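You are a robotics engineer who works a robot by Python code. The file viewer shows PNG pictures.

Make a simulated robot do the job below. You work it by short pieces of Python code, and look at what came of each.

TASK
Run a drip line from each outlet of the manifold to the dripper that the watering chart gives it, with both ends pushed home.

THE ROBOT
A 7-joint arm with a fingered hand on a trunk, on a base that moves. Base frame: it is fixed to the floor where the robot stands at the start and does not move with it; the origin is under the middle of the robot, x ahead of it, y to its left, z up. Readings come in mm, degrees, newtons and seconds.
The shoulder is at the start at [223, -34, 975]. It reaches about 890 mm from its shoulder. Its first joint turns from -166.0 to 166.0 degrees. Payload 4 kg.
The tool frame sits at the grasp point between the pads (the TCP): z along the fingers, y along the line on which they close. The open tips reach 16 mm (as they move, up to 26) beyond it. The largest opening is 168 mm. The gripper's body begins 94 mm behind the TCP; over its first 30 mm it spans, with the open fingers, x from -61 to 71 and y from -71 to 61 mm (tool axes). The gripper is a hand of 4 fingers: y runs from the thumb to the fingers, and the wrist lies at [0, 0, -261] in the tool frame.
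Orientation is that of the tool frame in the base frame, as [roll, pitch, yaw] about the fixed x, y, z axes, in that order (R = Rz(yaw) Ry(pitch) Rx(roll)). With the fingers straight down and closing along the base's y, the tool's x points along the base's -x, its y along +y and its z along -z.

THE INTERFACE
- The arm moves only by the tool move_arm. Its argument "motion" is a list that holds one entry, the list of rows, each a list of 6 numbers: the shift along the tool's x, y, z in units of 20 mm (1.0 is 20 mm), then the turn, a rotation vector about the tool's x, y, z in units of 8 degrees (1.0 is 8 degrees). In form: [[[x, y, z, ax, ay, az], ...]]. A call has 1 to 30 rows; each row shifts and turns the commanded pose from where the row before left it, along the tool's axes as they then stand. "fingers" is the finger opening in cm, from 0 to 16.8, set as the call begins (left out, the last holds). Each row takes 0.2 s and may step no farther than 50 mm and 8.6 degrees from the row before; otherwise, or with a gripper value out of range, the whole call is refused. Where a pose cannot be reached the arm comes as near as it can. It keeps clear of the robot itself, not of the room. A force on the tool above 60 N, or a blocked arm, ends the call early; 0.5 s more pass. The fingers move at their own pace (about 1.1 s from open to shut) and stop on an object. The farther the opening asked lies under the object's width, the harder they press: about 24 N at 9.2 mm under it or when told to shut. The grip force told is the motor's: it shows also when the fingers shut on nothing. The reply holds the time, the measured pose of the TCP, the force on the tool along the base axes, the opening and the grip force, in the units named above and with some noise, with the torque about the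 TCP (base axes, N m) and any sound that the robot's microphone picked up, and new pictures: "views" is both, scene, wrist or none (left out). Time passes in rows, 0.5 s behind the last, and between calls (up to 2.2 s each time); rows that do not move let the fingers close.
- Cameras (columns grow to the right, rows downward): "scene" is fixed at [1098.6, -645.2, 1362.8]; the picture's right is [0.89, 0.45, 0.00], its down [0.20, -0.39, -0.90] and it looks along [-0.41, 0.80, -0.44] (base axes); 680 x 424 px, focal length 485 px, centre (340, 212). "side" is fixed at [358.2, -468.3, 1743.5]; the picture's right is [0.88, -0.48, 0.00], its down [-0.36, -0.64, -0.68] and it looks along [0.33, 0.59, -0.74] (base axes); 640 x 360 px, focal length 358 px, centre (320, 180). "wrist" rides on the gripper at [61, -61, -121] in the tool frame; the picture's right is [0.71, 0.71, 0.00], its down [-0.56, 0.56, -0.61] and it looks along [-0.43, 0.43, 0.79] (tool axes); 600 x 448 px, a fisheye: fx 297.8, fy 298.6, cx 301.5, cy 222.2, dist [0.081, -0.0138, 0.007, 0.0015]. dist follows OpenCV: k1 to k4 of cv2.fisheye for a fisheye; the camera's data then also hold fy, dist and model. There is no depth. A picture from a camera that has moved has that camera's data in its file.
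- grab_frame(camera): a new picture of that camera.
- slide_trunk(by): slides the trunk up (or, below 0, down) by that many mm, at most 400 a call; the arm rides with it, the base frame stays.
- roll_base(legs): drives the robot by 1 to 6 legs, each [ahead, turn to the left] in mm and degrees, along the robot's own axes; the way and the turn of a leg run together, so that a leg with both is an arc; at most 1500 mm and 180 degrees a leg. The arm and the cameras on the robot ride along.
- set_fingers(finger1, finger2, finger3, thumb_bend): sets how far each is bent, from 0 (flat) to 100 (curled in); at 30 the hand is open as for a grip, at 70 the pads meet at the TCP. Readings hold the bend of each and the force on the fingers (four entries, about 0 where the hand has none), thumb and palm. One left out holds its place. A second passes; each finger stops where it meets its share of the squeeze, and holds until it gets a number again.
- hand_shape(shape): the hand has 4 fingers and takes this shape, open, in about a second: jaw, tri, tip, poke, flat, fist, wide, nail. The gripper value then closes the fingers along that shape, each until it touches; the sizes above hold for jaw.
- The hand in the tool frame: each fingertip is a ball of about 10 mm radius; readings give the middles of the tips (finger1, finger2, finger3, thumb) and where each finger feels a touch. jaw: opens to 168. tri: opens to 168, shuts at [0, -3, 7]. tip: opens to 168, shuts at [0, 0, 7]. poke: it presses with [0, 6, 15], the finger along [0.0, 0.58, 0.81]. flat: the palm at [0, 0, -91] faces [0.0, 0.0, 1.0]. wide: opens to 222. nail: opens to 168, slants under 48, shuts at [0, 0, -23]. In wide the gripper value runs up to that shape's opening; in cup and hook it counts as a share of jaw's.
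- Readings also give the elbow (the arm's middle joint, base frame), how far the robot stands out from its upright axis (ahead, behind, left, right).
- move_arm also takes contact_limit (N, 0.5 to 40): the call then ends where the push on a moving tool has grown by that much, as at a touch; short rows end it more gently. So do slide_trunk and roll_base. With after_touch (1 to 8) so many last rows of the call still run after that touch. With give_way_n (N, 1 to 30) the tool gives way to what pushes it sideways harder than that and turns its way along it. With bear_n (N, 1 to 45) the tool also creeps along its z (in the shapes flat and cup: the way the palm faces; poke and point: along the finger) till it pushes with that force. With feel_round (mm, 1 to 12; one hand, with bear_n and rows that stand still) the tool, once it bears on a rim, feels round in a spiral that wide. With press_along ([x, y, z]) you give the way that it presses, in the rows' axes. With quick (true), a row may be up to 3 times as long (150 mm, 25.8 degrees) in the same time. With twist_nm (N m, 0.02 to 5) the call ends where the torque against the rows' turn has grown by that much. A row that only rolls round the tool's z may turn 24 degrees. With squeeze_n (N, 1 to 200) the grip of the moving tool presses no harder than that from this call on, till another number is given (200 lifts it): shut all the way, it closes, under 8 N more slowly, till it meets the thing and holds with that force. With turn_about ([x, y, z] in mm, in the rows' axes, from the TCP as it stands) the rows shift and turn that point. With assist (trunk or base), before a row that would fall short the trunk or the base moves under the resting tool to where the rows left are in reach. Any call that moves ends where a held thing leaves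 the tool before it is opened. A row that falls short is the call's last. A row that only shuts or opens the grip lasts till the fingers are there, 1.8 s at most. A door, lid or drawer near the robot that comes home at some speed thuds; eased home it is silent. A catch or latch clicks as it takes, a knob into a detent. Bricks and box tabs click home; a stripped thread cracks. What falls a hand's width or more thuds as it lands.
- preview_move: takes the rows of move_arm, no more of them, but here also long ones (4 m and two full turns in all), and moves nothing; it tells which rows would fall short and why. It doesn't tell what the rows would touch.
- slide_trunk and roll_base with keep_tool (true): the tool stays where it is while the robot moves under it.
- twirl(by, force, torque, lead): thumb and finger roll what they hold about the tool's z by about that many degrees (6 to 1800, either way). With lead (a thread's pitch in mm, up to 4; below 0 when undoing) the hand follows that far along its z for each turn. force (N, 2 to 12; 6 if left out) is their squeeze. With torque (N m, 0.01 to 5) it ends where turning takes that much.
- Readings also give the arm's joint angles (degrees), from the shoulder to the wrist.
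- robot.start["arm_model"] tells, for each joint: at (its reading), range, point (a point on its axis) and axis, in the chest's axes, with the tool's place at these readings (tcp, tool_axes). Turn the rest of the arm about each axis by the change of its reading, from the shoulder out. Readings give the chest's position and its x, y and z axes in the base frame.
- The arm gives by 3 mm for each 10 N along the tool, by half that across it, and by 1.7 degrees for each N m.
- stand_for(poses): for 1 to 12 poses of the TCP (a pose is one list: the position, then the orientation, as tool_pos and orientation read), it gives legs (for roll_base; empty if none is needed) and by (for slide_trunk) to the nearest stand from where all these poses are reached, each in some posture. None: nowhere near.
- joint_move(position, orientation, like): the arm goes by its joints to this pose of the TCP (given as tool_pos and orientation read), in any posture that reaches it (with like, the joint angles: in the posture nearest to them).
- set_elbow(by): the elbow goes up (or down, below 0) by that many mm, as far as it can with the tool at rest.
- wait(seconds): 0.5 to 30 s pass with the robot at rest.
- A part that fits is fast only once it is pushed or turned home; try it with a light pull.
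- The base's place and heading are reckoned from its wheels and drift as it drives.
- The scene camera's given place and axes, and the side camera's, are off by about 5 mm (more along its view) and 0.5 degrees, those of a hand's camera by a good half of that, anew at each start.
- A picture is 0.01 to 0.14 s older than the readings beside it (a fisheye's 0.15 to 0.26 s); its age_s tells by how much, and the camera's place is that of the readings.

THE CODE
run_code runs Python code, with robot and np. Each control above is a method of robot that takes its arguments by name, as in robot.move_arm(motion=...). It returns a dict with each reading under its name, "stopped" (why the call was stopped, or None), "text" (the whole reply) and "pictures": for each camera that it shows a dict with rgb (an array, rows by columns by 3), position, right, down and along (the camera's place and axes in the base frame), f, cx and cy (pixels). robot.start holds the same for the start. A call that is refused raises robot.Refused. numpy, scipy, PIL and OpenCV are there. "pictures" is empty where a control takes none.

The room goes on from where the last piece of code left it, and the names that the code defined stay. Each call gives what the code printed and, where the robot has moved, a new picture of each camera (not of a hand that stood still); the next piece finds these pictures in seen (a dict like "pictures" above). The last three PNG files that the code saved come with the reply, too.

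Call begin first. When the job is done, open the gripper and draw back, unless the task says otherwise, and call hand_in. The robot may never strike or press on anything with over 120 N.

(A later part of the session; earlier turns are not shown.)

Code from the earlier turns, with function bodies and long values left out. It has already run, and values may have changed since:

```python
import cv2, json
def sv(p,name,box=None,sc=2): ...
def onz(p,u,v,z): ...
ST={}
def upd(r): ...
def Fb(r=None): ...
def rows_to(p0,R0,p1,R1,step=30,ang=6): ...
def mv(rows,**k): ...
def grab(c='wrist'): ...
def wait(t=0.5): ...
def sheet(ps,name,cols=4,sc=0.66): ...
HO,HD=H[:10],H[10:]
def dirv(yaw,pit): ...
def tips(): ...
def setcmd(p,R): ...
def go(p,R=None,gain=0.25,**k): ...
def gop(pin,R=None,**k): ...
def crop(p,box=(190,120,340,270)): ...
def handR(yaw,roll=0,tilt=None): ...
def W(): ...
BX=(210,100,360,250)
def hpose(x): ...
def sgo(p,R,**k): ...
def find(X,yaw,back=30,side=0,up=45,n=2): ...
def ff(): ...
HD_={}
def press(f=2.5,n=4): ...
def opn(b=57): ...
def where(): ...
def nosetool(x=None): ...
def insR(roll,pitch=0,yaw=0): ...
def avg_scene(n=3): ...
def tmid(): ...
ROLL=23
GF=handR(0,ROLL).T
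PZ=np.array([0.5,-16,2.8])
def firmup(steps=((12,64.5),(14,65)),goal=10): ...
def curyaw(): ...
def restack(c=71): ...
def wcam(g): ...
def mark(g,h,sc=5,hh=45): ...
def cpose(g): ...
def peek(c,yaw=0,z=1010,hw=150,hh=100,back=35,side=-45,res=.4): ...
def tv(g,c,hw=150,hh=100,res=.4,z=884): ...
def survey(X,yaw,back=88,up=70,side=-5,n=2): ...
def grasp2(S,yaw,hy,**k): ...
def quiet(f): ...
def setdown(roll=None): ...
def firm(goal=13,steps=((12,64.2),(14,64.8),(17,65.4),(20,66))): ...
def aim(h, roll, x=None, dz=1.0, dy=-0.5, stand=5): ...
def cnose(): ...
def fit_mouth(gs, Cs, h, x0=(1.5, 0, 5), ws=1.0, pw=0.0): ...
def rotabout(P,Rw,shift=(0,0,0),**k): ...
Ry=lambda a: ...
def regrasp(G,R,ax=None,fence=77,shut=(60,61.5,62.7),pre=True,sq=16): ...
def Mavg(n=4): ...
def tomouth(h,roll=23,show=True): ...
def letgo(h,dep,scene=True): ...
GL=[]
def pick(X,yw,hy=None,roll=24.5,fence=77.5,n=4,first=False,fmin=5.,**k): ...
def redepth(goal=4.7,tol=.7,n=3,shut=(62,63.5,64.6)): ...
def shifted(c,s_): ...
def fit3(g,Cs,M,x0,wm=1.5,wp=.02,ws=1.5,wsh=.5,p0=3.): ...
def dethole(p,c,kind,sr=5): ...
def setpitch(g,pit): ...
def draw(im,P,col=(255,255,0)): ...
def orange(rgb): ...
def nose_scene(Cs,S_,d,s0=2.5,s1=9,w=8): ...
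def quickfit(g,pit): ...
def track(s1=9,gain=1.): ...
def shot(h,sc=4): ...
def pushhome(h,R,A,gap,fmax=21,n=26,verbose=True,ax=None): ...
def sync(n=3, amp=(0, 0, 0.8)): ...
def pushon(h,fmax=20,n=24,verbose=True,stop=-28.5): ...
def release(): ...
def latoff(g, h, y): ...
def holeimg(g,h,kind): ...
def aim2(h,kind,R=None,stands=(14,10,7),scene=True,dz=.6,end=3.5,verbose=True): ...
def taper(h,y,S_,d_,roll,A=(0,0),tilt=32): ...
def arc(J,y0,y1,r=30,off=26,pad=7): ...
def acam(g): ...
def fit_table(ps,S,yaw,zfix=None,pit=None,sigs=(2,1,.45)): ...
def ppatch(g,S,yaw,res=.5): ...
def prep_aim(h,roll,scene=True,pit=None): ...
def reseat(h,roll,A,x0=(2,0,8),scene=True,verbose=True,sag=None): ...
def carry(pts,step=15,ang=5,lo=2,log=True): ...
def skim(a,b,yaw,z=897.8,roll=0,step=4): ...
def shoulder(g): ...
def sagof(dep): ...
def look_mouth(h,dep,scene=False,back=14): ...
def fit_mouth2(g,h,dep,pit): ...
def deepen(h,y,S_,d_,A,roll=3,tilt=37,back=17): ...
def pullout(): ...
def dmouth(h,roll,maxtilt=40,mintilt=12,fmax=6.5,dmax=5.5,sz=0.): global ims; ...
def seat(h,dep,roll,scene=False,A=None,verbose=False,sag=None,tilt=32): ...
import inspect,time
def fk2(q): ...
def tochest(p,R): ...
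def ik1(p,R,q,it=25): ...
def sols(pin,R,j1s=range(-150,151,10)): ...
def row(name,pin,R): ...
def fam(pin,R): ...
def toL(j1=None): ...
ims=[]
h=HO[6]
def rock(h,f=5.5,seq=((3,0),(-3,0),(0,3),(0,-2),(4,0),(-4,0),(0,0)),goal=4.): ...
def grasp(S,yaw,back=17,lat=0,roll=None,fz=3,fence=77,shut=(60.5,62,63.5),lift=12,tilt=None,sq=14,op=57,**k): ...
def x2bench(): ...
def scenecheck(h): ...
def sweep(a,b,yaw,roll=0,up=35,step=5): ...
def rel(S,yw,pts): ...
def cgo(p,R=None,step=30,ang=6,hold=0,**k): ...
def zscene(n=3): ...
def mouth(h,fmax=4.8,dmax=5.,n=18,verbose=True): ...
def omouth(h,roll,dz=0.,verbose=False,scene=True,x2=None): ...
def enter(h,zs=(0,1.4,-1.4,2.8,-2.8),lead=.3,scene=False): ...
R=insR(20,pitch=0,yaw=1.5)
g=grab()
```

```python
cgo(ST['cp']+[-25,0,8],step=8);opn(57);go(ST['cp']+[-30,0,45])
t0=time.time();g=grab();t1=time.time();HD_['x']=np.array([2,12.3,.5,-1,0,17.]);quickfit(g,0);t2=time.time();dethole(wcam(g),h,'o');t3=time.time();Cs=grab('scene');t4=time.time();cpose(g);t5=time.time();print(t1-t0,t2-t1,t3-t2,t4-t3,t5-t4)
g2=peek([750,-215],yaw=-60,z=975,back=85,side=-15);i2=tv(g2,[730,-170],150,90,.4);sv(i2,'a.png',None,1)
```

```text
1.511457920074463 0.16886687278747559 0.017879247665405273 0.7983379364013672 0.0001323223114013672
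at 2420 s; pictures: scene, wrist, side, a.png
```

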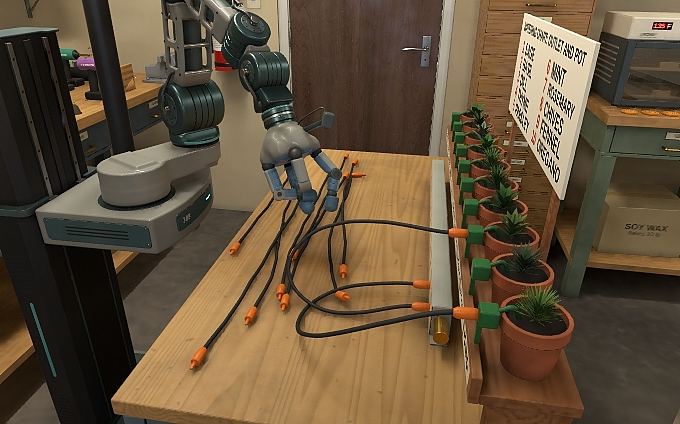

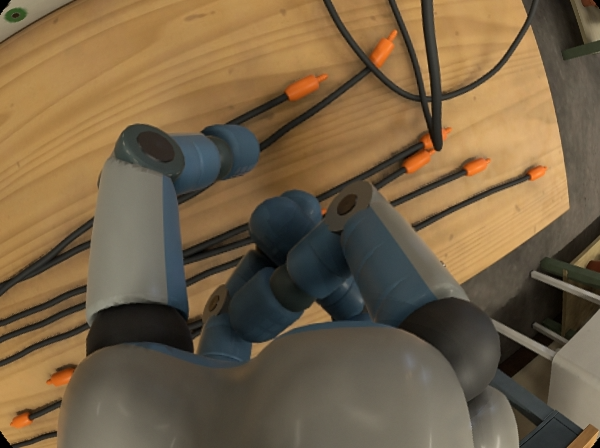

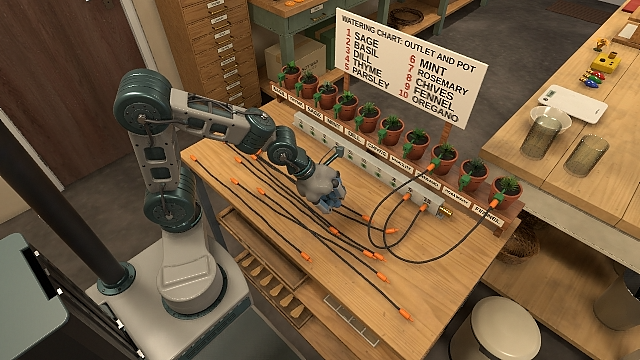

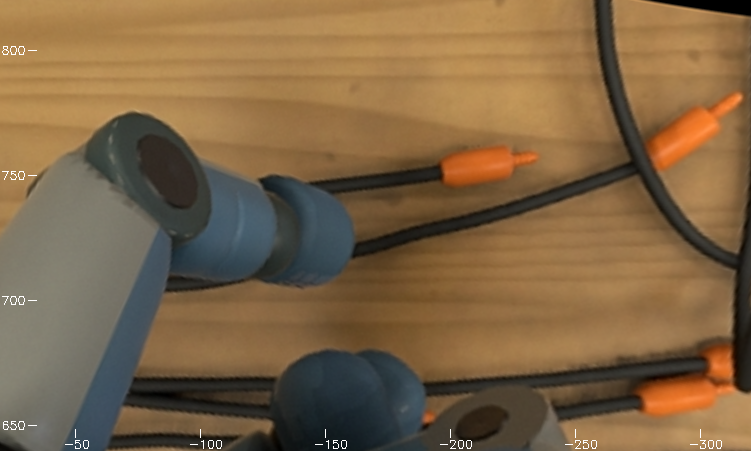

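```python
def carry2(pts,step=22,ang=7,lo=2):
    rows=[];p,R=ST['cp'],ST['cR']
    for q in pts:
        R2=handR(q[1],q[2],q[3] if len(q)>3 else None);p2=np.array(q[0],float)-R2@PZ;rows+=rows_to(p,R,p2,R2,step,ang);p,R=p2,R2
    for i in range(0,len(rows),30):
        t=robot.preview_move(motion=[rows[i:i+30]])['text'].split('\n')[0]
        if not t.startswith('every row'): setcmd(ST['p'],ST['R']);raise Exception('reach: '+t)
        r=mv(rows[i:i+30])
        if r['stopped'] or min(ff())<lo: setcmd(ST['p'],ST['R']);raise Exception('stop in carry '+str(ff()))
    setcmd(p,R)
def held(r=None):
    if min(ff())<1.5 or (r is not None and r['stopped']): raise Exception('lost the plug '+str(ff()))
def aim3(h,roll,stands=(9,5),scene=True,lead=1.,dz=0.,kind='o'):
    M=tmid();M0=GL[-1][3];Ms=[(M0[:3]+M0[3:])/2]*(M0 is not None)+[M]*(M is not None);HD_['M']=np.mean(Ms,0);q=GF.T@HD_['M']
    HD_['x']=np.array([q[0],12.3,q[2]-1.5,-2,0,17.]);quickfit(grab(),0);R=insR(roll,pitch=0,yaw=lead);Es=[];Ey=[];E=np.zeros(3)
    for a in stands:
        held(cgo(h+[-a,0,dz]-E-R@nosetool()[0],R,step=10,ang=5,hold=1));g=grab();Cs=grab('scene') if scene else None;quickfit(g,0)
        nt=nosetool()[0];c=ST['cp']+ST['cR']@nt;p_,R_=cpose(g);rn=g['tp']+g['tR']@nt;Es+=[rn-c,p_+R_@nt-c];E=np.mean(Es,0)
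        cam=wcam(g);m,uv,X=dethole(cam,h,kind);Hi=onz(cam,uv[0],uv[1],h[2]+(rn-c)[2]-E[2])
        if m>.5: Ey.append(h[1]-(Hi-rn)[1]-c[1])
        if Ey: E[1]=np.mean(Ey)
        z=0
        if scene:
            S_,d=hpose(HD_['x']);z=nose_scene(Cs,ST['cp']+ST['cR']@S_+E,ST['cR']@d,s0=2.5,s1=9 if a>6 else 7.5);HD_['x'][2]+=np.clip(z,-2.5,2.5)*(.9 if a==stands[0] else .5)
        print('   aim',a,'m',m,'hole-nose',(Hi-rn)[:2],'E',E,'scene',round(z,1),'x',HD_['x'],ff())
    ST['E']=E;ST['ims']=[mark(g,h)]
def enter(h,zs=(0,-1.4,1.4,-2.6,2.6)):
    for k,z in enumerate(zs):
        if k: quickfit(grab(),HD_['x'][4])
        e=h+[-1.2,.2,z]-cnose();p=ST['cp']+e
        rows=rows_to(ST['cp'],ST['cR'],p,ST['cR'],5)+rows_to(p,ST['cR'],p+[3.9,0,0],ST['cR'],2)+[[0.]*6];r=mv(rows);setcmd(p+[3.9,0,0],ST['cR']);held(r);F=Fb()
        x5=HD_['x'][5];slip=x5-shoulder(grab());dep=cnose()[0]-h[0]+F[0]*.4-slip
        print('   probe z',z,'dep',round(dep,1),'slip',round(slip,1),F,ff())
        if -F[0]<2 and dep>1.2: return True
        held(cgo(ST['cp']+[-5,0,0]))
    return False
def mouth(h,fmax=4.8,dmax=4.5,n=12,verbose=True,kmax=5):
    log=[];slip=0;x5=HD_['x'][5];c=ST['cp'].copy();k=0;wz=[.8,-.6,1.5,-1.2,2.,0];wy=[0,.5,0,-.5,0,0]
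    for i in range(n):
        d=cnose()[0]-h[0];F=Fb();w=np.zeros(3)
        if d>0 and abs(F[1])>.6: c[1]+=np.clip(F[1]*.3,-.5,.5)
        if F[0]<-3.: w=np.array([0,wy[k%6],wz[k%6]]);k+=1
        c[0]+=2 if d<-2.5 else (1.3 if F[0]>-1.5 else .9 if F[0]>-fmax+1.2 else (.3 if F[0]>-fmax else -.2))
        r=cgo(c+w,hold=2);F=Fb();d=cnose()-h
        if r['stopped']: setcmd(ST['p'],ST['R'])
        if F[0]<-2. and min(ff())>1: slip=x5-shoulder(grab())
        dep=d[0]+F[0]*.4-slip
        if d[0]>-1: log.append('%.1f/%.1f/%+.1f/%+.1f(%+.1f)'%(dep,-F[0],F[1],F[2],w[2]))
        if k>=kmax or dep>dmax or min(ff())<2 or slip>2.5 or r['stopped']: break
    print('  mouth',' '.join(log),'| lat',d[1:],'slip',round(slip,1),'F',F,ff());return dep
def snapshot(h): g=grab();ST['tr']=(g,grab('scene'),g['tp'],g['tR']);return shot(h)
S,yw,hy=survey([755,-204],-83,up=60);P=ST['P'].copy()
ok=pick(S,yw,yw-1,op=57,lat=2.5,n=2);print(ok,ST['r']['time'])
if ok:
    carry2([([765,-175,903],-72,24),([790,-148,906],-42,22),([820,-134,905],-17,20),([856,h[1],904],1,20)])
    aim3(h,20)
    if enter(h): dep=mouth(h)
    print(ST['r']['time']);sv(snapshot(h),'a.png',None,1)
```

```text
survey [ 754.2 -221.1  886.3] -80.6 0.11 cable {33: np.float64(0.2), 43: np.float64(0.8), 53: np.float64(1.0), 63: np.float64(1.5), 73: np.float64(2.2)} hand yaw -80.6
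too high (np.float64(3.1), (0.0, 0.1), array([891.5, 897.7]))
F [ 0.2 -0.2  2.6] contact at [ 734.8 -212.5] fence [ 736.5 -208.9  891.5]
too high (np.float64(2.5), (0.1, 0.0), array([889.6, 895.6]))
F [0.4 1.2 2.3] contact at [ 732.2 -203.9] fence [ 740.5 -207.3  889.8]
False 2448.6
at 2449 s; pictures: scene, wrist, side
```

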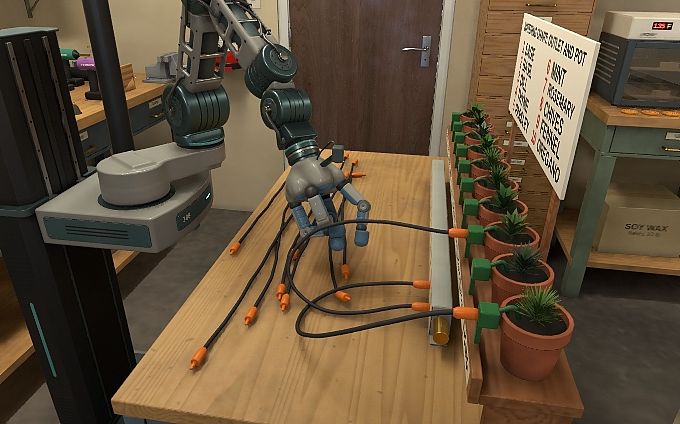

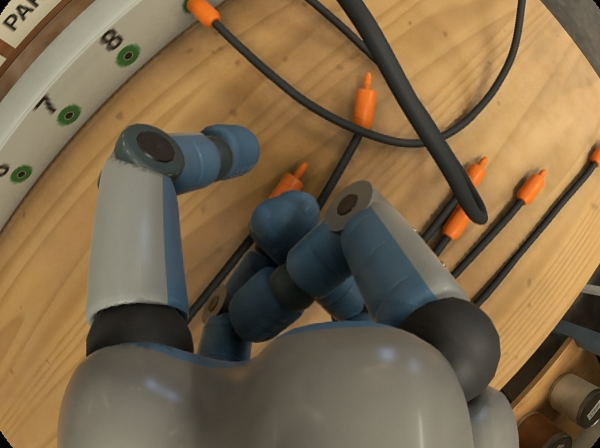

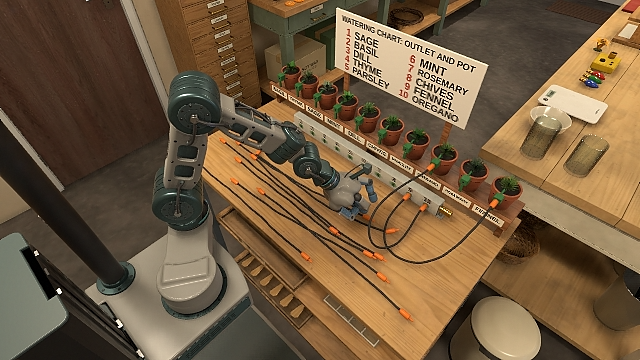

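```python
src=inspect.getsource(grasp).replace("if W()[0,2]>892.5 or ff()[0]<.5:","if W()[0,2]>892.5 or (ff()[0]<.5 and W()[0,2]>890.6):")
def grasp(S,yaw,back=17,lat=0,roll=None,fz=3,fence=77,shut=(60.5,62,63.5),lift=12,tilt=None,sq=14,op=57,**k):
    roll=ROLL if roll is None else roll
    R=handR(yaw,roll,tilt);d=dirv(yaw,0);G=S-back*d+lat*np.array([-d[1],d[0],0])
    sgo([G[0],G[1],915],R,squeeze_n=sq)
    upd(robot.set_fingers(finger3=fence,thumb_bend=op));t0=tips()[2]
    sgo([G[0],G[1],898],R)
    quiet(lambda:gop([G[0],G[1],884],R,step=2,contact_limit=2,gain=0));wait(.5)
    press(fz);a=(Fb()[2].round(1),ff(),W()[:,2].round(1))
    if W()[0,2]>892.5 or (ff()[0]<.5 and W()[0,2]>890.8): print('too high',a);where();go(ST['cp']+[0,0,25]);return False
    zs=[]
    for b in shut:
        if b>op: upd(robot.set_fingers(thumb_bend=b));zs.append(ST['p'][2])
    b_=(Fb()[2].round(1),ff(),W()[:,2].round(1));ST['gz']=(np.mean(zs),ST['R'].copy(),ST['cp'].copy(),Fb()[2])
    r=go(ST['cp']+[0,0,lift],gain=0,step=4);print('down',*a,'shut',*b_,'up',ff(),ST['r']['bend'][2:])
    if min(ff())<1.: print('no hold');return False
    return True
S,yw,hy=survey(S,yw,up=60);P=ST['P'].copy()
ok=pick(S,yw,yw-1,op=57,lat=2.5,n=2);print(ok,ST['r']['time'])
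if ok:
    carry2([([765,-175,903],-72,24),([790,-148,906],-42,22),([820,-134,905],-17,20),([856,h[1],904],1,20)])
    aim3(h,20)
    if enter(h): dep=mouth(h)
    print(ST['r']['time']);sv(snapshot(h),'a.png',None,1)
else: sv(P,'a.png',None,1)
```

```text
survey [ 759.2 -220.8  886.3] -77.0 0.12 cable {33: np.float64(0.5), 43: np.float64(0.8), 53: np.float64(1.5), 63: np.float64(2.5), 73: np.float64(3.0)} hand yaw -77.0
down 2.7 (4.0, 0.0) [889.7 894.9] shut 3.3 (5.2, 7.3) [891.2 890.2] up (0.1, 0.3) [77.0, 62.0]
no hold
down 4.2 (5.5, 0.1) [890.8 897.1] shut 4.0 (7.2, 9.0) [891.  891.1] up (5.4, 3.8) [77.0, 62.0]
   hold [  0.1  -6.2   0.7  -0.4 -19.    7.3] (9.4, 8.1)
True 2476.8
STOPPED stopped in row 3: the held thing left the tool; the commanded pose is now the measured one
Traceback (most recent call last):
  File "code191", line 22, in <module>
    aim3(h,20)
    ~~~~^^^^^^
  File "code190", line 17, in aim3
    held(cgo(h+[-a,0,dz]-E-R@nosetool()[0],R,step=10,ang=5,hold=1));g=grab();Cs=grab('scene') if scene else None;quickfit(g,0)
    ~~~~^^^^^^^^^^^^^^^^^^^^^^^^^^^^^^^^^^^^^^^^^^^^^^^^^^^^^^^^^^^
  File "code190", line 12, in held
    if min(ff())<1.5 or (r is not None and r['stopped']): raise Exception('lost the plug '+str(ff()))
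                                                          ^^^^^^^^^^^^^^^^^^^^^^^^^^^^^^^^^^^^^^^^^^^
Exception: lost the plug (0.0, 0.0)
at 2482 s; pictures: scene, wrist, side
```

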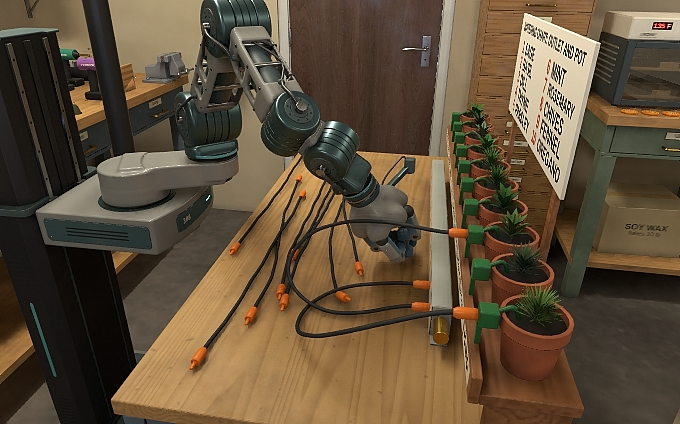

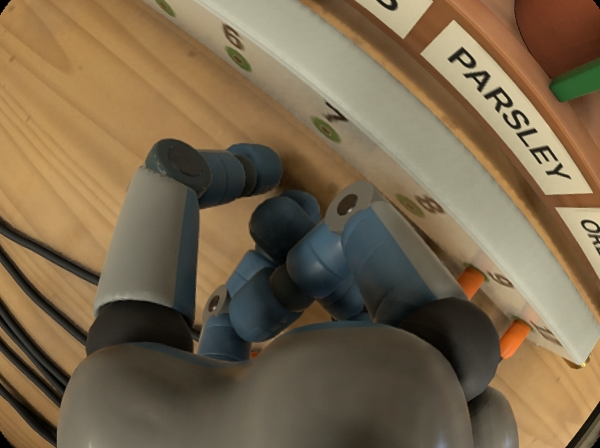

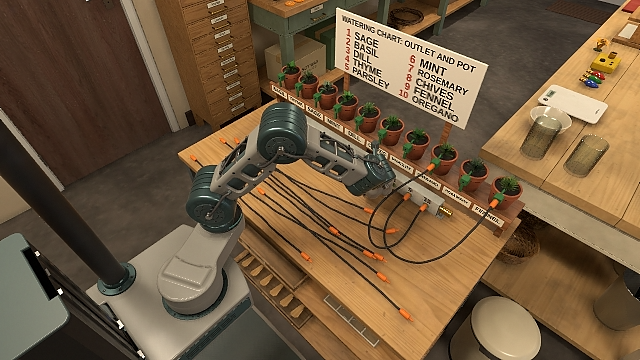

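```python
opn(57);go(ST['cp']+[-40,0,45])
for g_ in GL: print(g_)
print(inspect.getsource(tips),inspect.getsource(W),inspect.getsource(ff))
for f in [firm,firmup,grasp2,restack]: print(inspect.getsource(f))
g2=peek([780,-215],yaw=-60,z=975,back=85,side=-15);i2=tv(g2,[750,-170],150,90,.4);sv(i2,'a.png',None,1)
```

```text
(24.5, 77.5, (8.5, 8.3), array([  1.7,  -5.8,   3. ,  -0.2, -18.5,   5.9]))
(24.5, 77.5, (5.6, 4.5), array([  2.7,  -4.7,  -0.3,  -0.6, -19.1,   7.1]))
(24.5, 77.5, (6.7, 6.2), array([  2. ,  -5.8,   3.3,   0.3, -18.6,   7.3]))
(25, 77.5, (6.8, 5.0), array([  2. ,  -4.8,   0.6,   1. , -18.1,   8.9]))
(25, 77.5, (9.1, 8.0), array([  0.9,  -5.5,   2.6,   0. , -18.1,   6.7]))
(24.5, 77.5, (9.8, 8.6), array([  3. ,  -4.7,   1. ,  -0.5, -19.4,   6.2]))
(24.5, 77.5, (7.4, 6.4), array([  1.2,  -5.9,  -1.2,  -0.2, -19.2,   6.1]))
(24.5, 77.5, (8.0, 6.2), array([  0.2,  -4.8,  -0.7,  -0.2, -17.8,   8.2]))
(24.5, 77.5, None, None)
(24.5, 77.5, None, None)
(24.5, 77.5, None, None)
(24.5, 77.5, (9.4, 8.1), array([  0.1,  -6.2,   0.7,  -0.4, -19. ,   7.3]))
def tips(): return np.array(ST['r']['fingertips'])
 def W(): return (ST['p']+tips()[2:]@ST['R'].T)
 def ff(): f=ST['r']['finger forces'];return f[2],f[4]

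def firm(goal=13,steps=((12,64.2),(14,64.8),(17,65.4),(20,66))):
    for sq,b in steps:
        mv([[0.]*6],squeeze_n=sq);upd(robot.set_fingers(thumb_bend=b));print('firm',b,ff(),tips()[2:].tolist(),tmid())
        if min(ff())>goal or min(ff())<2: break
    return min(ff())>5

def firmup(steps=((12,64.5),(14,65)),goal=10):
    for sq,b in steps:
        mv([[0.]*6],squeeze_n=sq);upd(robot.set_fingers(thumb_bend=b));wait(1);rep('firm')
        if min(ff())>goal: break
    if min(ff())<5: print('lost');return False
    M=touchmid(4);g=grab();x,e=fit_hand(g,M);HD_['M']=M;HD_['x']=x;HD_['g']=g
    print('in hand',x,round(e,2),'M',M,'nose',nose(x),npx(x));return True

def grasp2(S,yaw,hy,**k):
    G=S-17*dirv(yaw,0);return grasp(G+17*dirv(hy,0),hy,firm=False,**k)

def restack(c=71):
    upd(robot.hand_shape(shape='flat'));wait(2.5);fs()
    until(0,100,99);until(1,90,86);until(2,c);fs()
at 2489 s; pictures: scene, wrist, side, a.png
```

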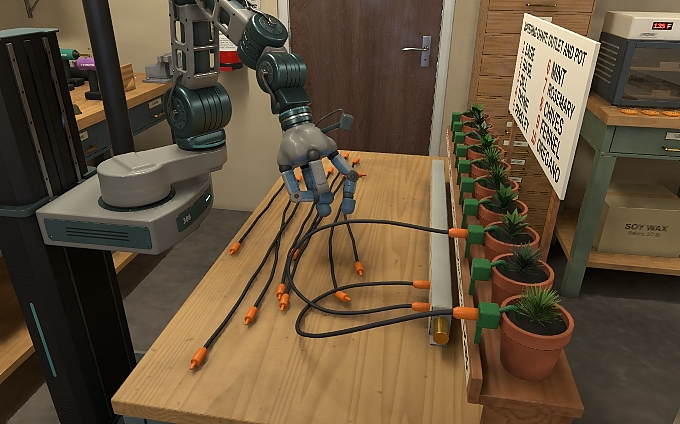

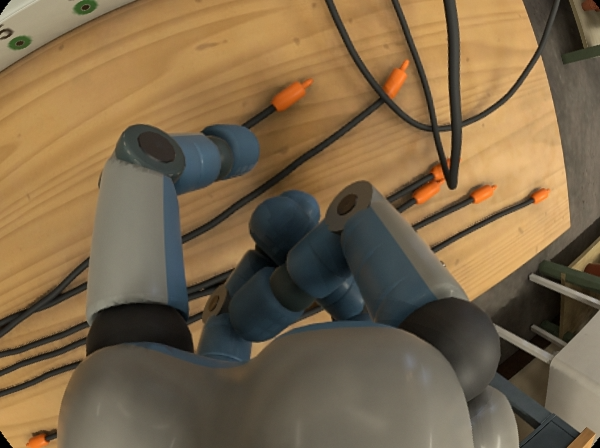

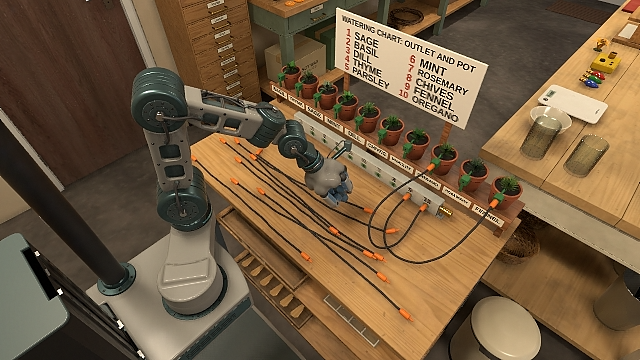

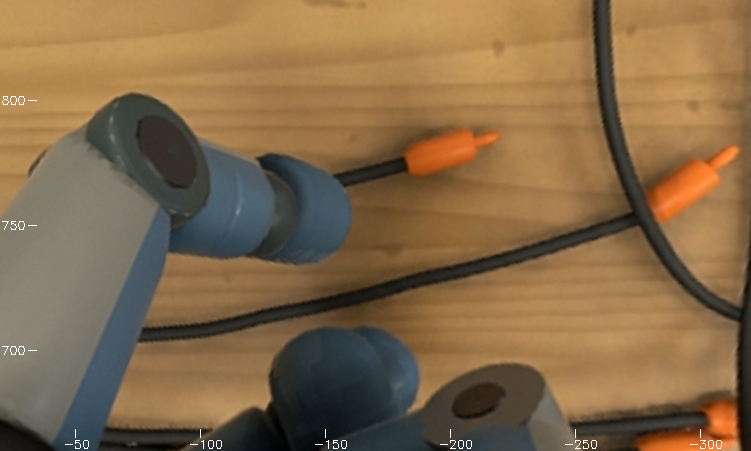

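```python
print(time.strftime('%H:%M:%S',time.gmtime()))
S,yw,hy=survey([782,-209],-74,up=60)
def trial(roll,fz,shut,fence=77.5,tilt=None,back=17):
    global S,yw
    S,yw=quiet(lambda:find(S,yw,n=1))
    ok=grasp(S,yw-1,roll=roll,fence=fence,fz=fz,shut=shut,sq=10,lift=5,tilt=tilt,back=back)
    if ok:
        M=Mavg(4);print('  ==',roll,fz,shut[-1],fence,tilt,'M',M,ff(),tips()[2:].tolist())
    if ST['r']['stopped']: setcmd(ST['p'],ST['R'])
    if min(ff())>1: setdown()
    else: opn(57);go(ST['cp']+[0,0,25])
for a in [(24.5,1.5,(60.5,62,63.2)),(24.5,4.5,(60.5,62,63.2)),(22.5,1.5,(60.5,62,63.2)),(26,3.5,(60.5,62,63.2))]: trial(*a)
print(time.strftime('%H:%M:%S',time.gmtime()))
```

```text
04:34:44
survey [ 782.8 -206.8  886.3] -72.6 0.12 cable {33: np.float64(0.5), 43: np.float64(1.2), 53: np.float64(2.0), 63: np.float64(2.5), 73: np.float64(3.0)} hand yaw -72.6
down 2.1 (3.2, 0.0) [890.9 896.4] shut 3.1 (6.1, 7.4) [891.9 891.8] up (7.9, 6.5) [77.0, 64.0]
  == 24.5 1.5 63.2 77.5 None M [  0.2  -5.2   1.3   0.2 -19.4   8. ] (8.0, 6.6) [[3.2, 0.2, -4.3], [0.7, -25.8, 8.2]]
down 5.3 (5.9, 0.0) [889.3 896.8] shut 4.8 (4.9, 6.4) [890.6 891.4] up (6.4, 5.5) [77.0, 64.0]
  == 24.5 4.5 63.2 77.5 None M [  2.   -6.2   1.9  -0.4 -19.4   8.1] (6.4, 5.5) [[3.0, 0.5, -3.4], [1.2, -25.9, 7.7]]
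down 1.6 (0.0, 0.0) [889.8 894.5] shut 3.7 (8.3, 11.3) [890.1 889.2] up (9.1, 7.8) [77.0, 63.0]
  == 22.5 1.5 63.2 77.5 None M [  0.9  -4.9   0.9   0.3 -17.9   6.8] (9.2, 7.7) [[3.7, -0.2, -3.4], [0.1, -25.9, 7.3]]
STOPPED stopped in row 2: the held thing left the tool; the commanded pose is now the measured one
down 4.4 (6.4, 0.1) [890.1 896.2] shut 4.1 (7.5, 7.1) [891.3 890.2] up (8.5, 5.7) [77.0, 62.0]
  == 26 3.5 63.2 77.5 None M [ -0.2  -5.   -1.4   0.1 -18.2   7.2] (10.9, 9.0) [[3.8, -0.3, -5.2], [0.2, -24.7, 7.1]]
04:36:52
at 2563 s; pictures: scene, wrist, side
```

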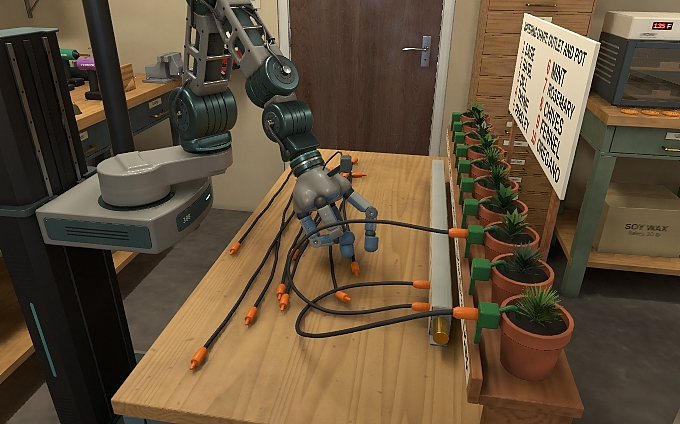

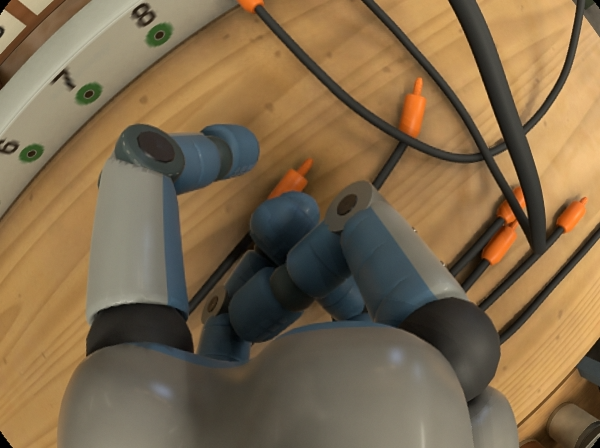

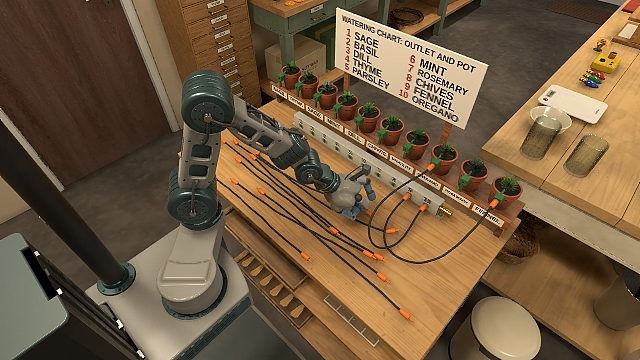

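```python
def pick(X,yw,hy=None,roll=23.5,fence=77.5,n=4,first=False,fmin=4.5,sq=6.5,zmax=7.4,fz=3.5,shut=(60.5,62.2,63.5),**k):
    off=0 if hy is None else hy-yw
    for i in range(n):
        if i or not first: X,yw=quiet(lambda:find(X,yw,n=1))
        G=X-17*dirv(yw,0);y2=yw+off
        ok=grasp(G+17*dirv(y2,0),y2,roll=roll,fence=fence,fz=fz,shut=shut,sq=sq,lift=6,**k)
        if ok:
            M=Mavg(3);GL.append((roll,fence,ff(),M));print('   hold',M,ff())
            if M is not None and min(ff())>fmin-.3*i and (M[1]+M[4])/2<-11.1 and M[5]<zmax+.25*i: return True
        else: GL.append((roll,fence,None,None))
        if ST['r']['stopped']: setcmd(ST['p'],ST['R'])
        if ok and min(ff())>1: setdown()
        else: opn(57);go(ST['cp']+[0,0,25])
    return False
ok=pick(S,yw,yw-1,n=4,zmax=6.9);print(ok,ST['r']['time'])
if ok:
    carry2([([790,-165,900],-62,22),([803,-145,904],-38,20),([825,-134,905],-16,19),([856,h[1],904],1,18)]);print(ff(),tmid())
    aim3(h,18)
    if enter(h): dep=mouth(h)
    print(ST['r']['time']);sv(snapshot(h),'a.png',None,1)
```

```text
down 4.0 (4.9, 0.0) [889.7 895.8] shut 4.8 (4.7, 6.8) [890.8 890.8] up (5.0, 4.2) [77.0, 63.0]
   hold [  0.5  -7.3   0.4   0.2 -19.3   6.9] (5.0, 4.2)
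down 3.7 (5.6, 0.0) [890.2 894.2] shut 5.0 (7.0, 6.8) [890.1 890.3] up (5.7, 4.7) [77.0, 62.0]
   hold [ -0.2  -7.1  -2.   -0.3 -19.    6.8] (5.7, 4.8)
True 2593.8
(4.5, 4.5) [  1.3 -11.9   5.2]
   aim 9 m 0.93 hole-nose [7.9 1.1] E [ 0.6 -0.8 -0.8] scene 0.9 x [ 2.4 13.1  1.4 -3.6  0.  16. ] (5.0, 4.7)
   aim 5 m 0.9 hole-nose [4.8 0.3] E [ 0.9 -0.9 -0.6] scene 0.5 x [ 2.4 12.8  1.6 -3.2  0.  16. ] (5.2, 4.9)
   probe z 0 dep 1.7 slip 0.0 [-2.3  0.8 -1. ] (5.6, 5.5)
   probe z -1.4 dep 2.0 slip -0.3 [-2.5  0.5 -1.2] (5.0, 5.3)
   probe z 1.4 dep 0.7 slip 1.2 [-2.2  1.5 -0.3] (3.6, 3.6)
   probe z -2.6 dep 2.3 slip -0.1 [-1.1  0.1 -0.6] (4.7, 4.6)
  mouth 2.7/2.6/-0.2/-0.4(+0.0) 2.2/4.2/+1.1/-0.5(+0.0) 1.9/4.8/+0.3/-0.6(+0.8) 4.2/3.1/-0.1/+0.3(-0.6) 3.2/3.8/+0.5/-0.9(+1.5) 3.1/4.6/+1.0/+0.6(-1.2) 4.6/1.7/+0.1/-0.5(+2.0) | lat [ 0.8 -0.6] slip 1.2 F [-1.7  0.1 -0.5] (4.0, 3.4)
2611.3
at 2611 s; pictures: scene, wrist, side, a.png
```

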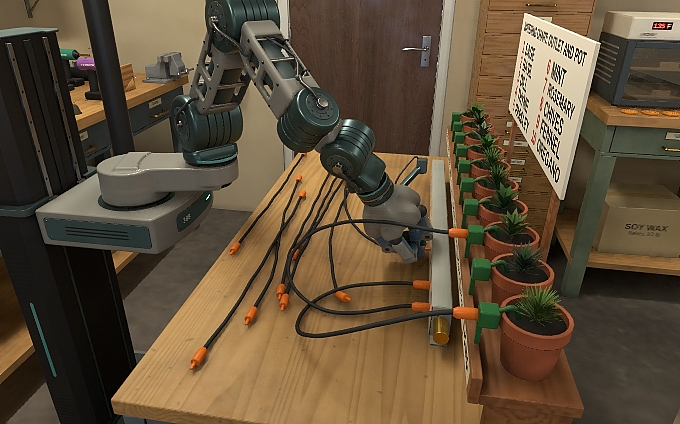

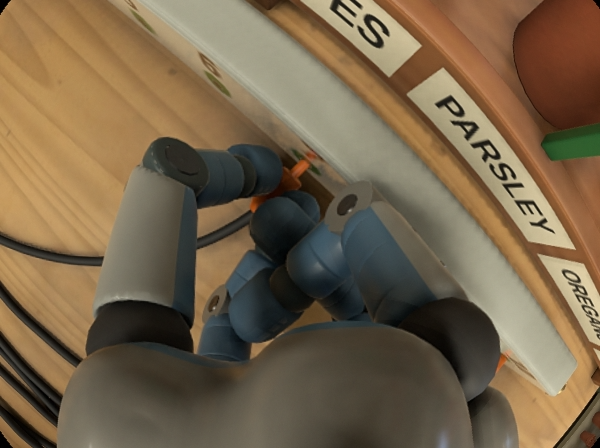

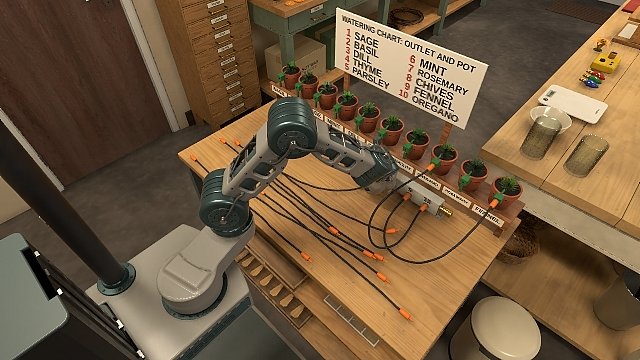

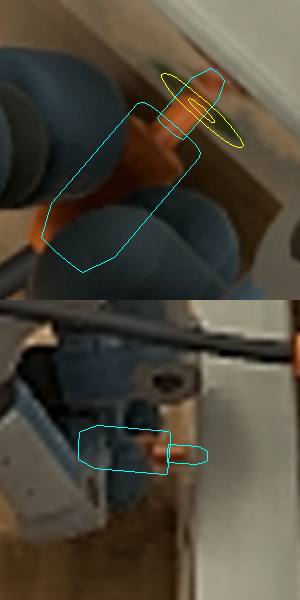

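```python
cgo(ST['cp']+[.8,0,-1.2],hold=1);print(Fb(),ff())
y,S_,d_=look_mouth(h,2.,back=10)
sv(ST['ims'][-1],'a.png',None,1)
```

```text
[-3.8  0.5  0.1] (3.2, 3.6)
  in mouth [  0.5 -13.   22.8] [  1.9 -12.2  10.   -0.4  -1.2]
at 2616 s; pictures: scene, wrist, side, a.png
```

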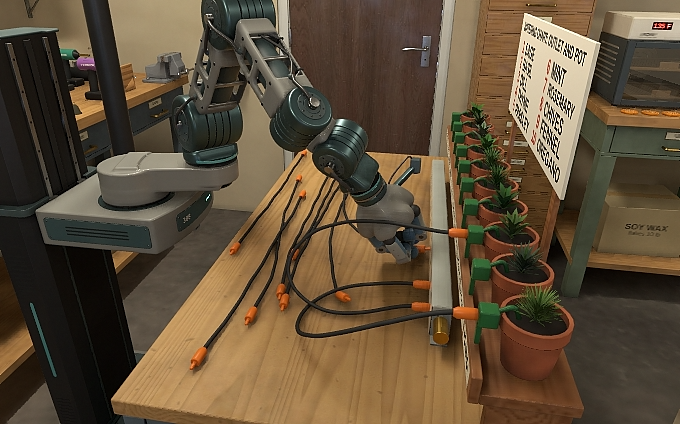

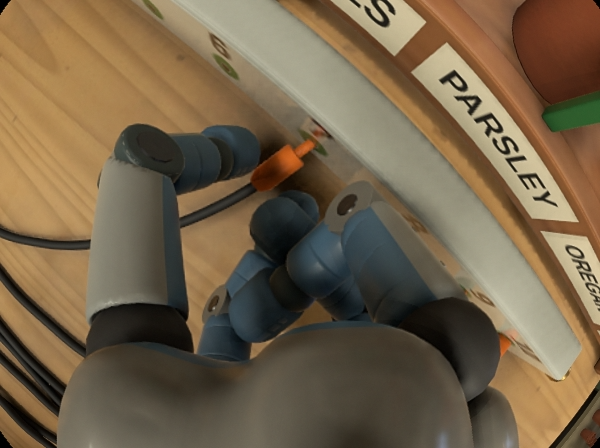

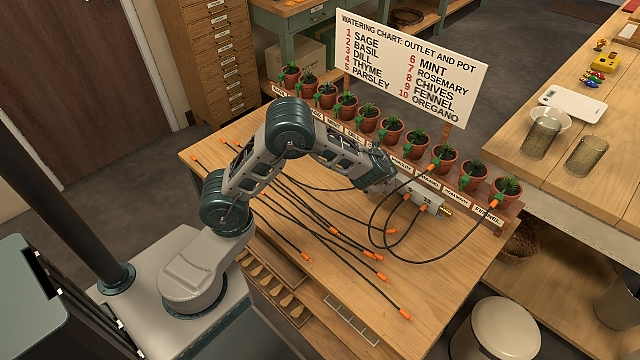

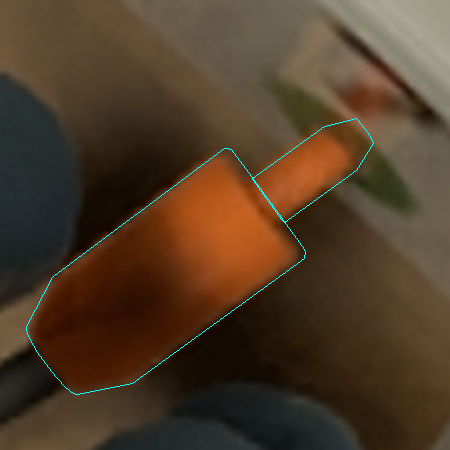

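```python
ok=deepen(h,y,S_,d_,(0,0));print(ok,ff(),Fb())
g=grab();sv(crop(g,BX),'a.png',None,1)
```

```text
touch [  1.   -7.1  -4.    0.4 -19.1   4.7] (12.0, 12.0) [-1.1  1.2 -0.5]
True (12.0, 12.0) [-1.1  1.2 -0.5]
at 2627 s; pictures: scene, wrist, side, a.png
```

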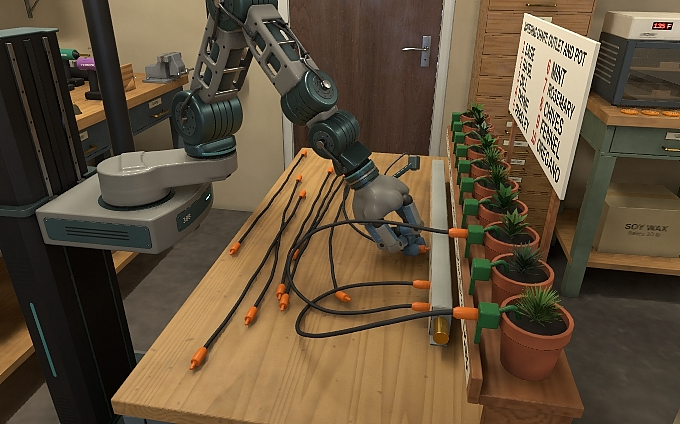

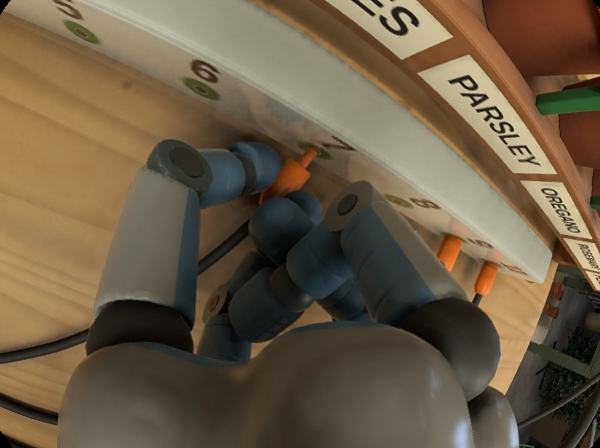

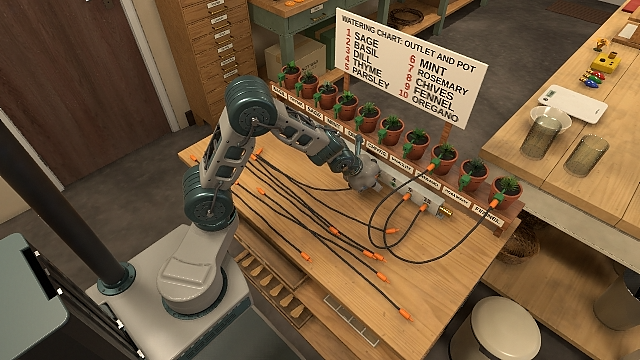

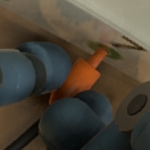

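```python
hd=HD[8]
pullout()
carry2([([858,-138,950],-22,3,35),([850,-145,1035],-35,3,33),([850,-225,1062],-45,3,32),([855,-345,1062],-35,0,32),([872,-382,1045],-10,0,32),([890,hd[1],1019],0,0,32)],step=25,ang=7)
print(ff(),tmid(),Fb());h=hd
dep=dmouth(h,0);print(dep)
sv(np.hstack(ims),'a.png',None,1)
```

```text
out [ 1.4 12.3  4.6 -1.2 -2.  17. ] (13.1, 11.7)
(13.8, 12.4) [  1.4 -13.1   1.1] [ 0.3 -0.1 -0.2]
  x [ 1.8 12.2  4.9 -4.6 -0.7 16.4] tilt 28.8 every row is in reach
  tip [-10.2  -0.1  -1.1] [-2.  -4.7] pit -5.8 hole 0.72 [ 0.7 -0.4] (14.1, 12.8) [  1.9 -13.2   1.1]
  tip [-5.4  0.3 -0. ] [-1.5 -4. ] pit -5.1 hole 0.58 [0.1 0.2] (14.1, 12.7) [  1.3 -12.8   1.2]
  tip [-2.2 -1.2  0.3] [-2.4 -3.2] pit -4.6 hole 0.23 [-0.2  0.1] (14.2, 12.6) [  1.7 -12.8   0.1]
  mouth 1.4/0.9/+0.2/-0.2(+0.0) 2.3/2.0/+0.3/-0.1(+0.0) 2.9/2.7/+0.2/-0.3(+0.0) 3.2/3.9/+0.7/-0.5(+0.0) 3.6/5.0/+0.5/-0.5(+0.8) 4.7/4.0/+0.0/-0.6(-0.6) 4.8/5.1/+1.0/-0.8(+1.5) 4.9/6.2/+0.9/+0.5(-1.2) 5.0/6.0/+1.1/-1.4(+2.0) | lat [0.8 2. ] slip 1.4 F [-6.   1.1 -1.4] (13.5, 12.7)
4.992127436254455
at 2646 s; pictures: scene, wrist, side, a.png
```

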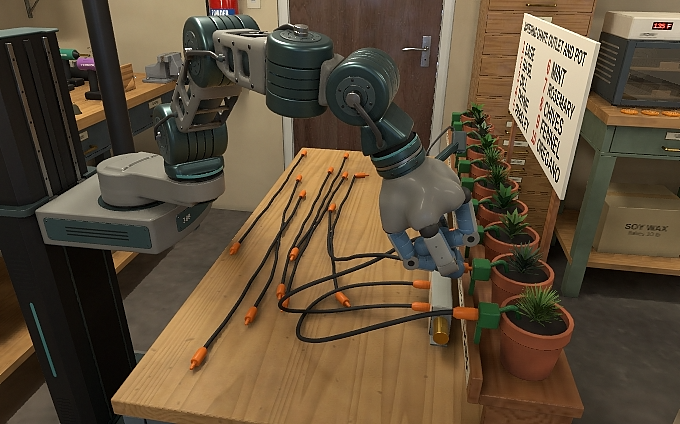

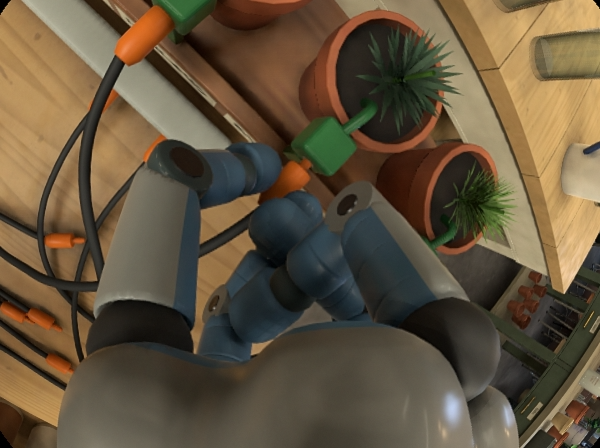

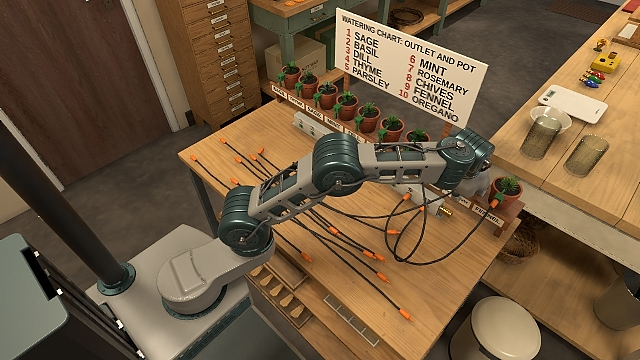

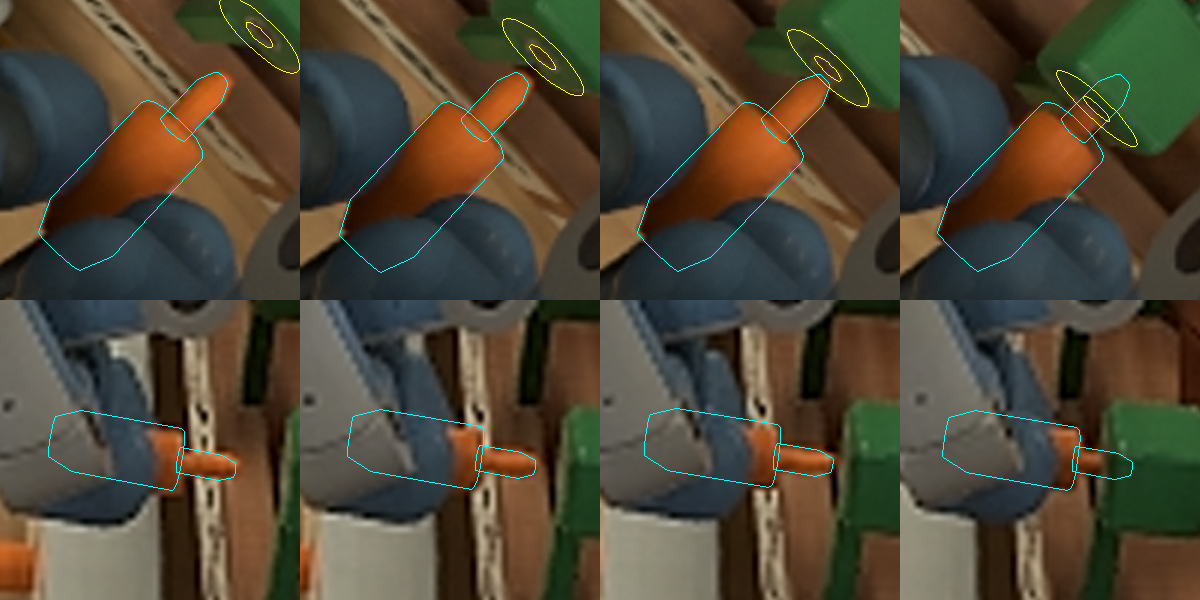

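```python
src_mouth=mouth
def mouth(h,fmax=4.8,dmax=4.5,n=12,verbose=True,kmax=5):
    log=[];slip=0;x5=HD_['x'][5];c=ST['cp'].copy();k=0;wz=[.8,-.6,1.5,-1.2,2.,0];wy=[0,.5,0,-.5,0,0];w=np.zeros(3)
    for i in range(n):
        d=cnose()[0]-h[0];F=Fb();w=np.zeros(3)
        if d>0 and abs(F[1])>.6: c[1]+=np.clip(F[1]*.3,-.5,.5)
        if F[0]<-3.: w=np.array([0,wy[k%6],wz[k%6]]);k+=1
        c[0]+=2 if d<-2.5 else (1.3 if F[0]>-1.5 else .9 if F[0]>-fmax+1.2 else (.3 if F[0]>-fmax else -.2))
        r=cgo(c+w,hold=2);F=Fb();d=cnose()-h
        if r['stopped']: setcmd(ST['p'],ST['R'])
        if F[0]<-2. and min(ff())>1: slip=x5-shoulder(grab())
        dep=d[0]+F[0]*.4-slip
        if d[0]>-1: log.append('%.1f/%.1f/%+.1f/%+.1f(%+.1f)'%(dep,-F[0],F[1],F[2],w[2]))
        if k>=kmax or dep>dmax or min(ff())<2 or slip>2.5 or r['stopped']: break
    if abs(w[2])>.7 and not r['stopped']: cgo(c+[0,0,.3],hold=1)
    print('  mouth',' '.join(log),'| lat',(cnose()-h)[1:],'slip',round(slip,1),'F',Fb(),ff());return dep
cgo(ST['cp']+[0,0,-1.7],hold=1)
L=seat(h,dep,0,scene=True,verbose=False)
sv(sheet(ST['ims'][-2:]) if 0 else np.hstack([cv2.resize(i,(400,400)) for i in ST['ims'][-2:]]),'a.png',None,1)
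```

```text
in mouth [ 6.9 -1.4  9.1] [ 6.9 -1.4  9.1  0.6  1.   0.1 -1.5]
  gripped [-1.  -0.7  0. ] (2.3, 1.1) [[1.8, -4.9, -10.6], [5.4, -13.6, 1.9]]
  on [-4.4 -0.5 -0.4] (2.7, 2.0) [[3.2, -4.9, -8.3], [6.4, -15.1, 2.2]]
  level 6.0 [-2.7  0.4  0.2] (2.1, 2.2) [[4.3, -5.7, -4.3], [5.0, -14.9, 2.3]]
  travel guard
  end: at [-30.6  -1.8  -4.6] F [-8.2  0.  -0.1] steps 5 from -34.0 touch [[4.4, -6.2, -5.2], [3.0, -18.0, -2.9]] (6.6, 11.0)
at 2666 s; pictures: scene, wrist, side, a.png
```

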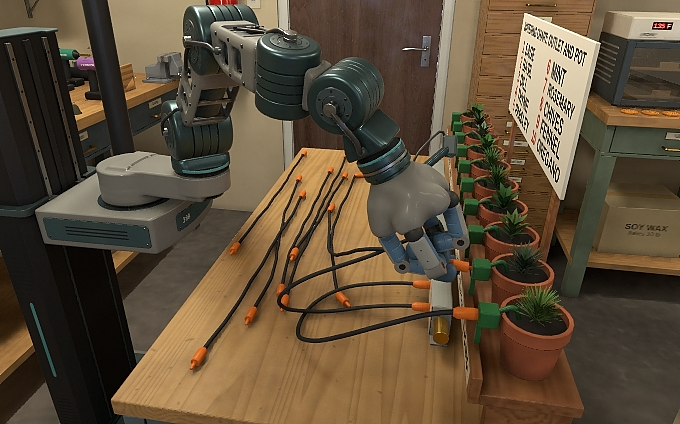

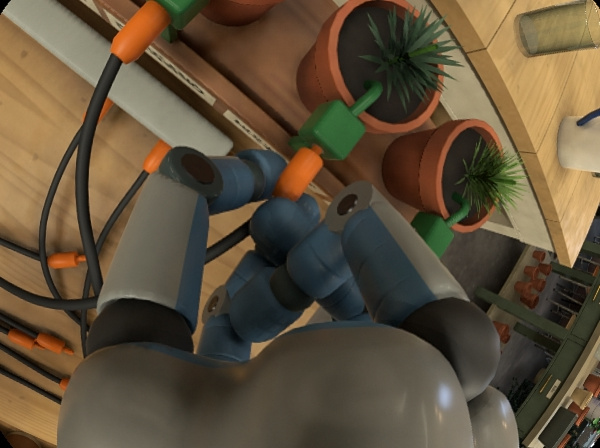

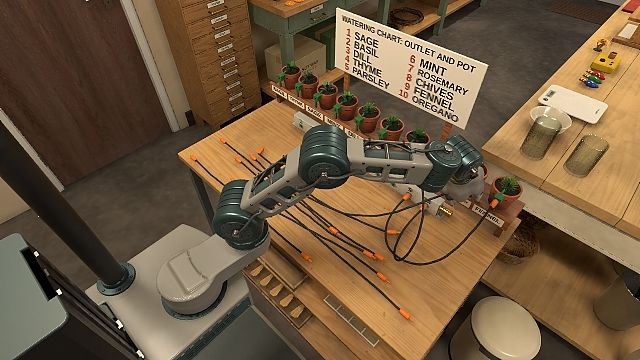

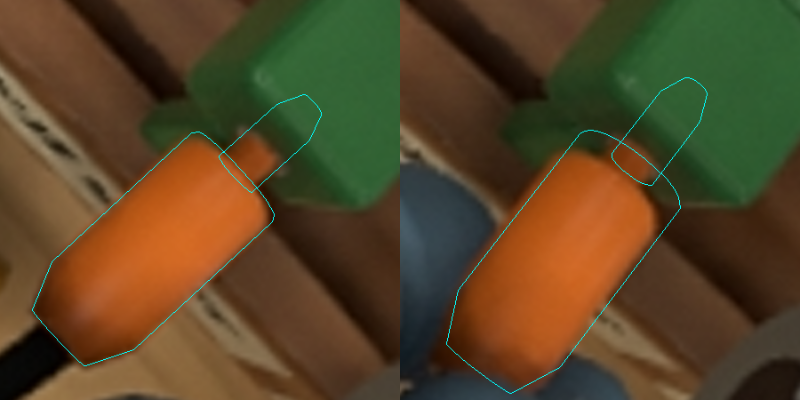

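```python
y,S_,d_=reseat(h,0,(0,0),x0=(8,0,2))
sv(np.hstack([cv2.resize(i,(400,400)) for i in ST['ims']]),'a.png',None,1)
```

```text
in mouth [ 7.5 -0.2  8.   0.9  2.9  0.8 -2.4]
  scene dz [5.6 3. ]
at 2670 s; pictures: scene, wrist, side, a.png
```

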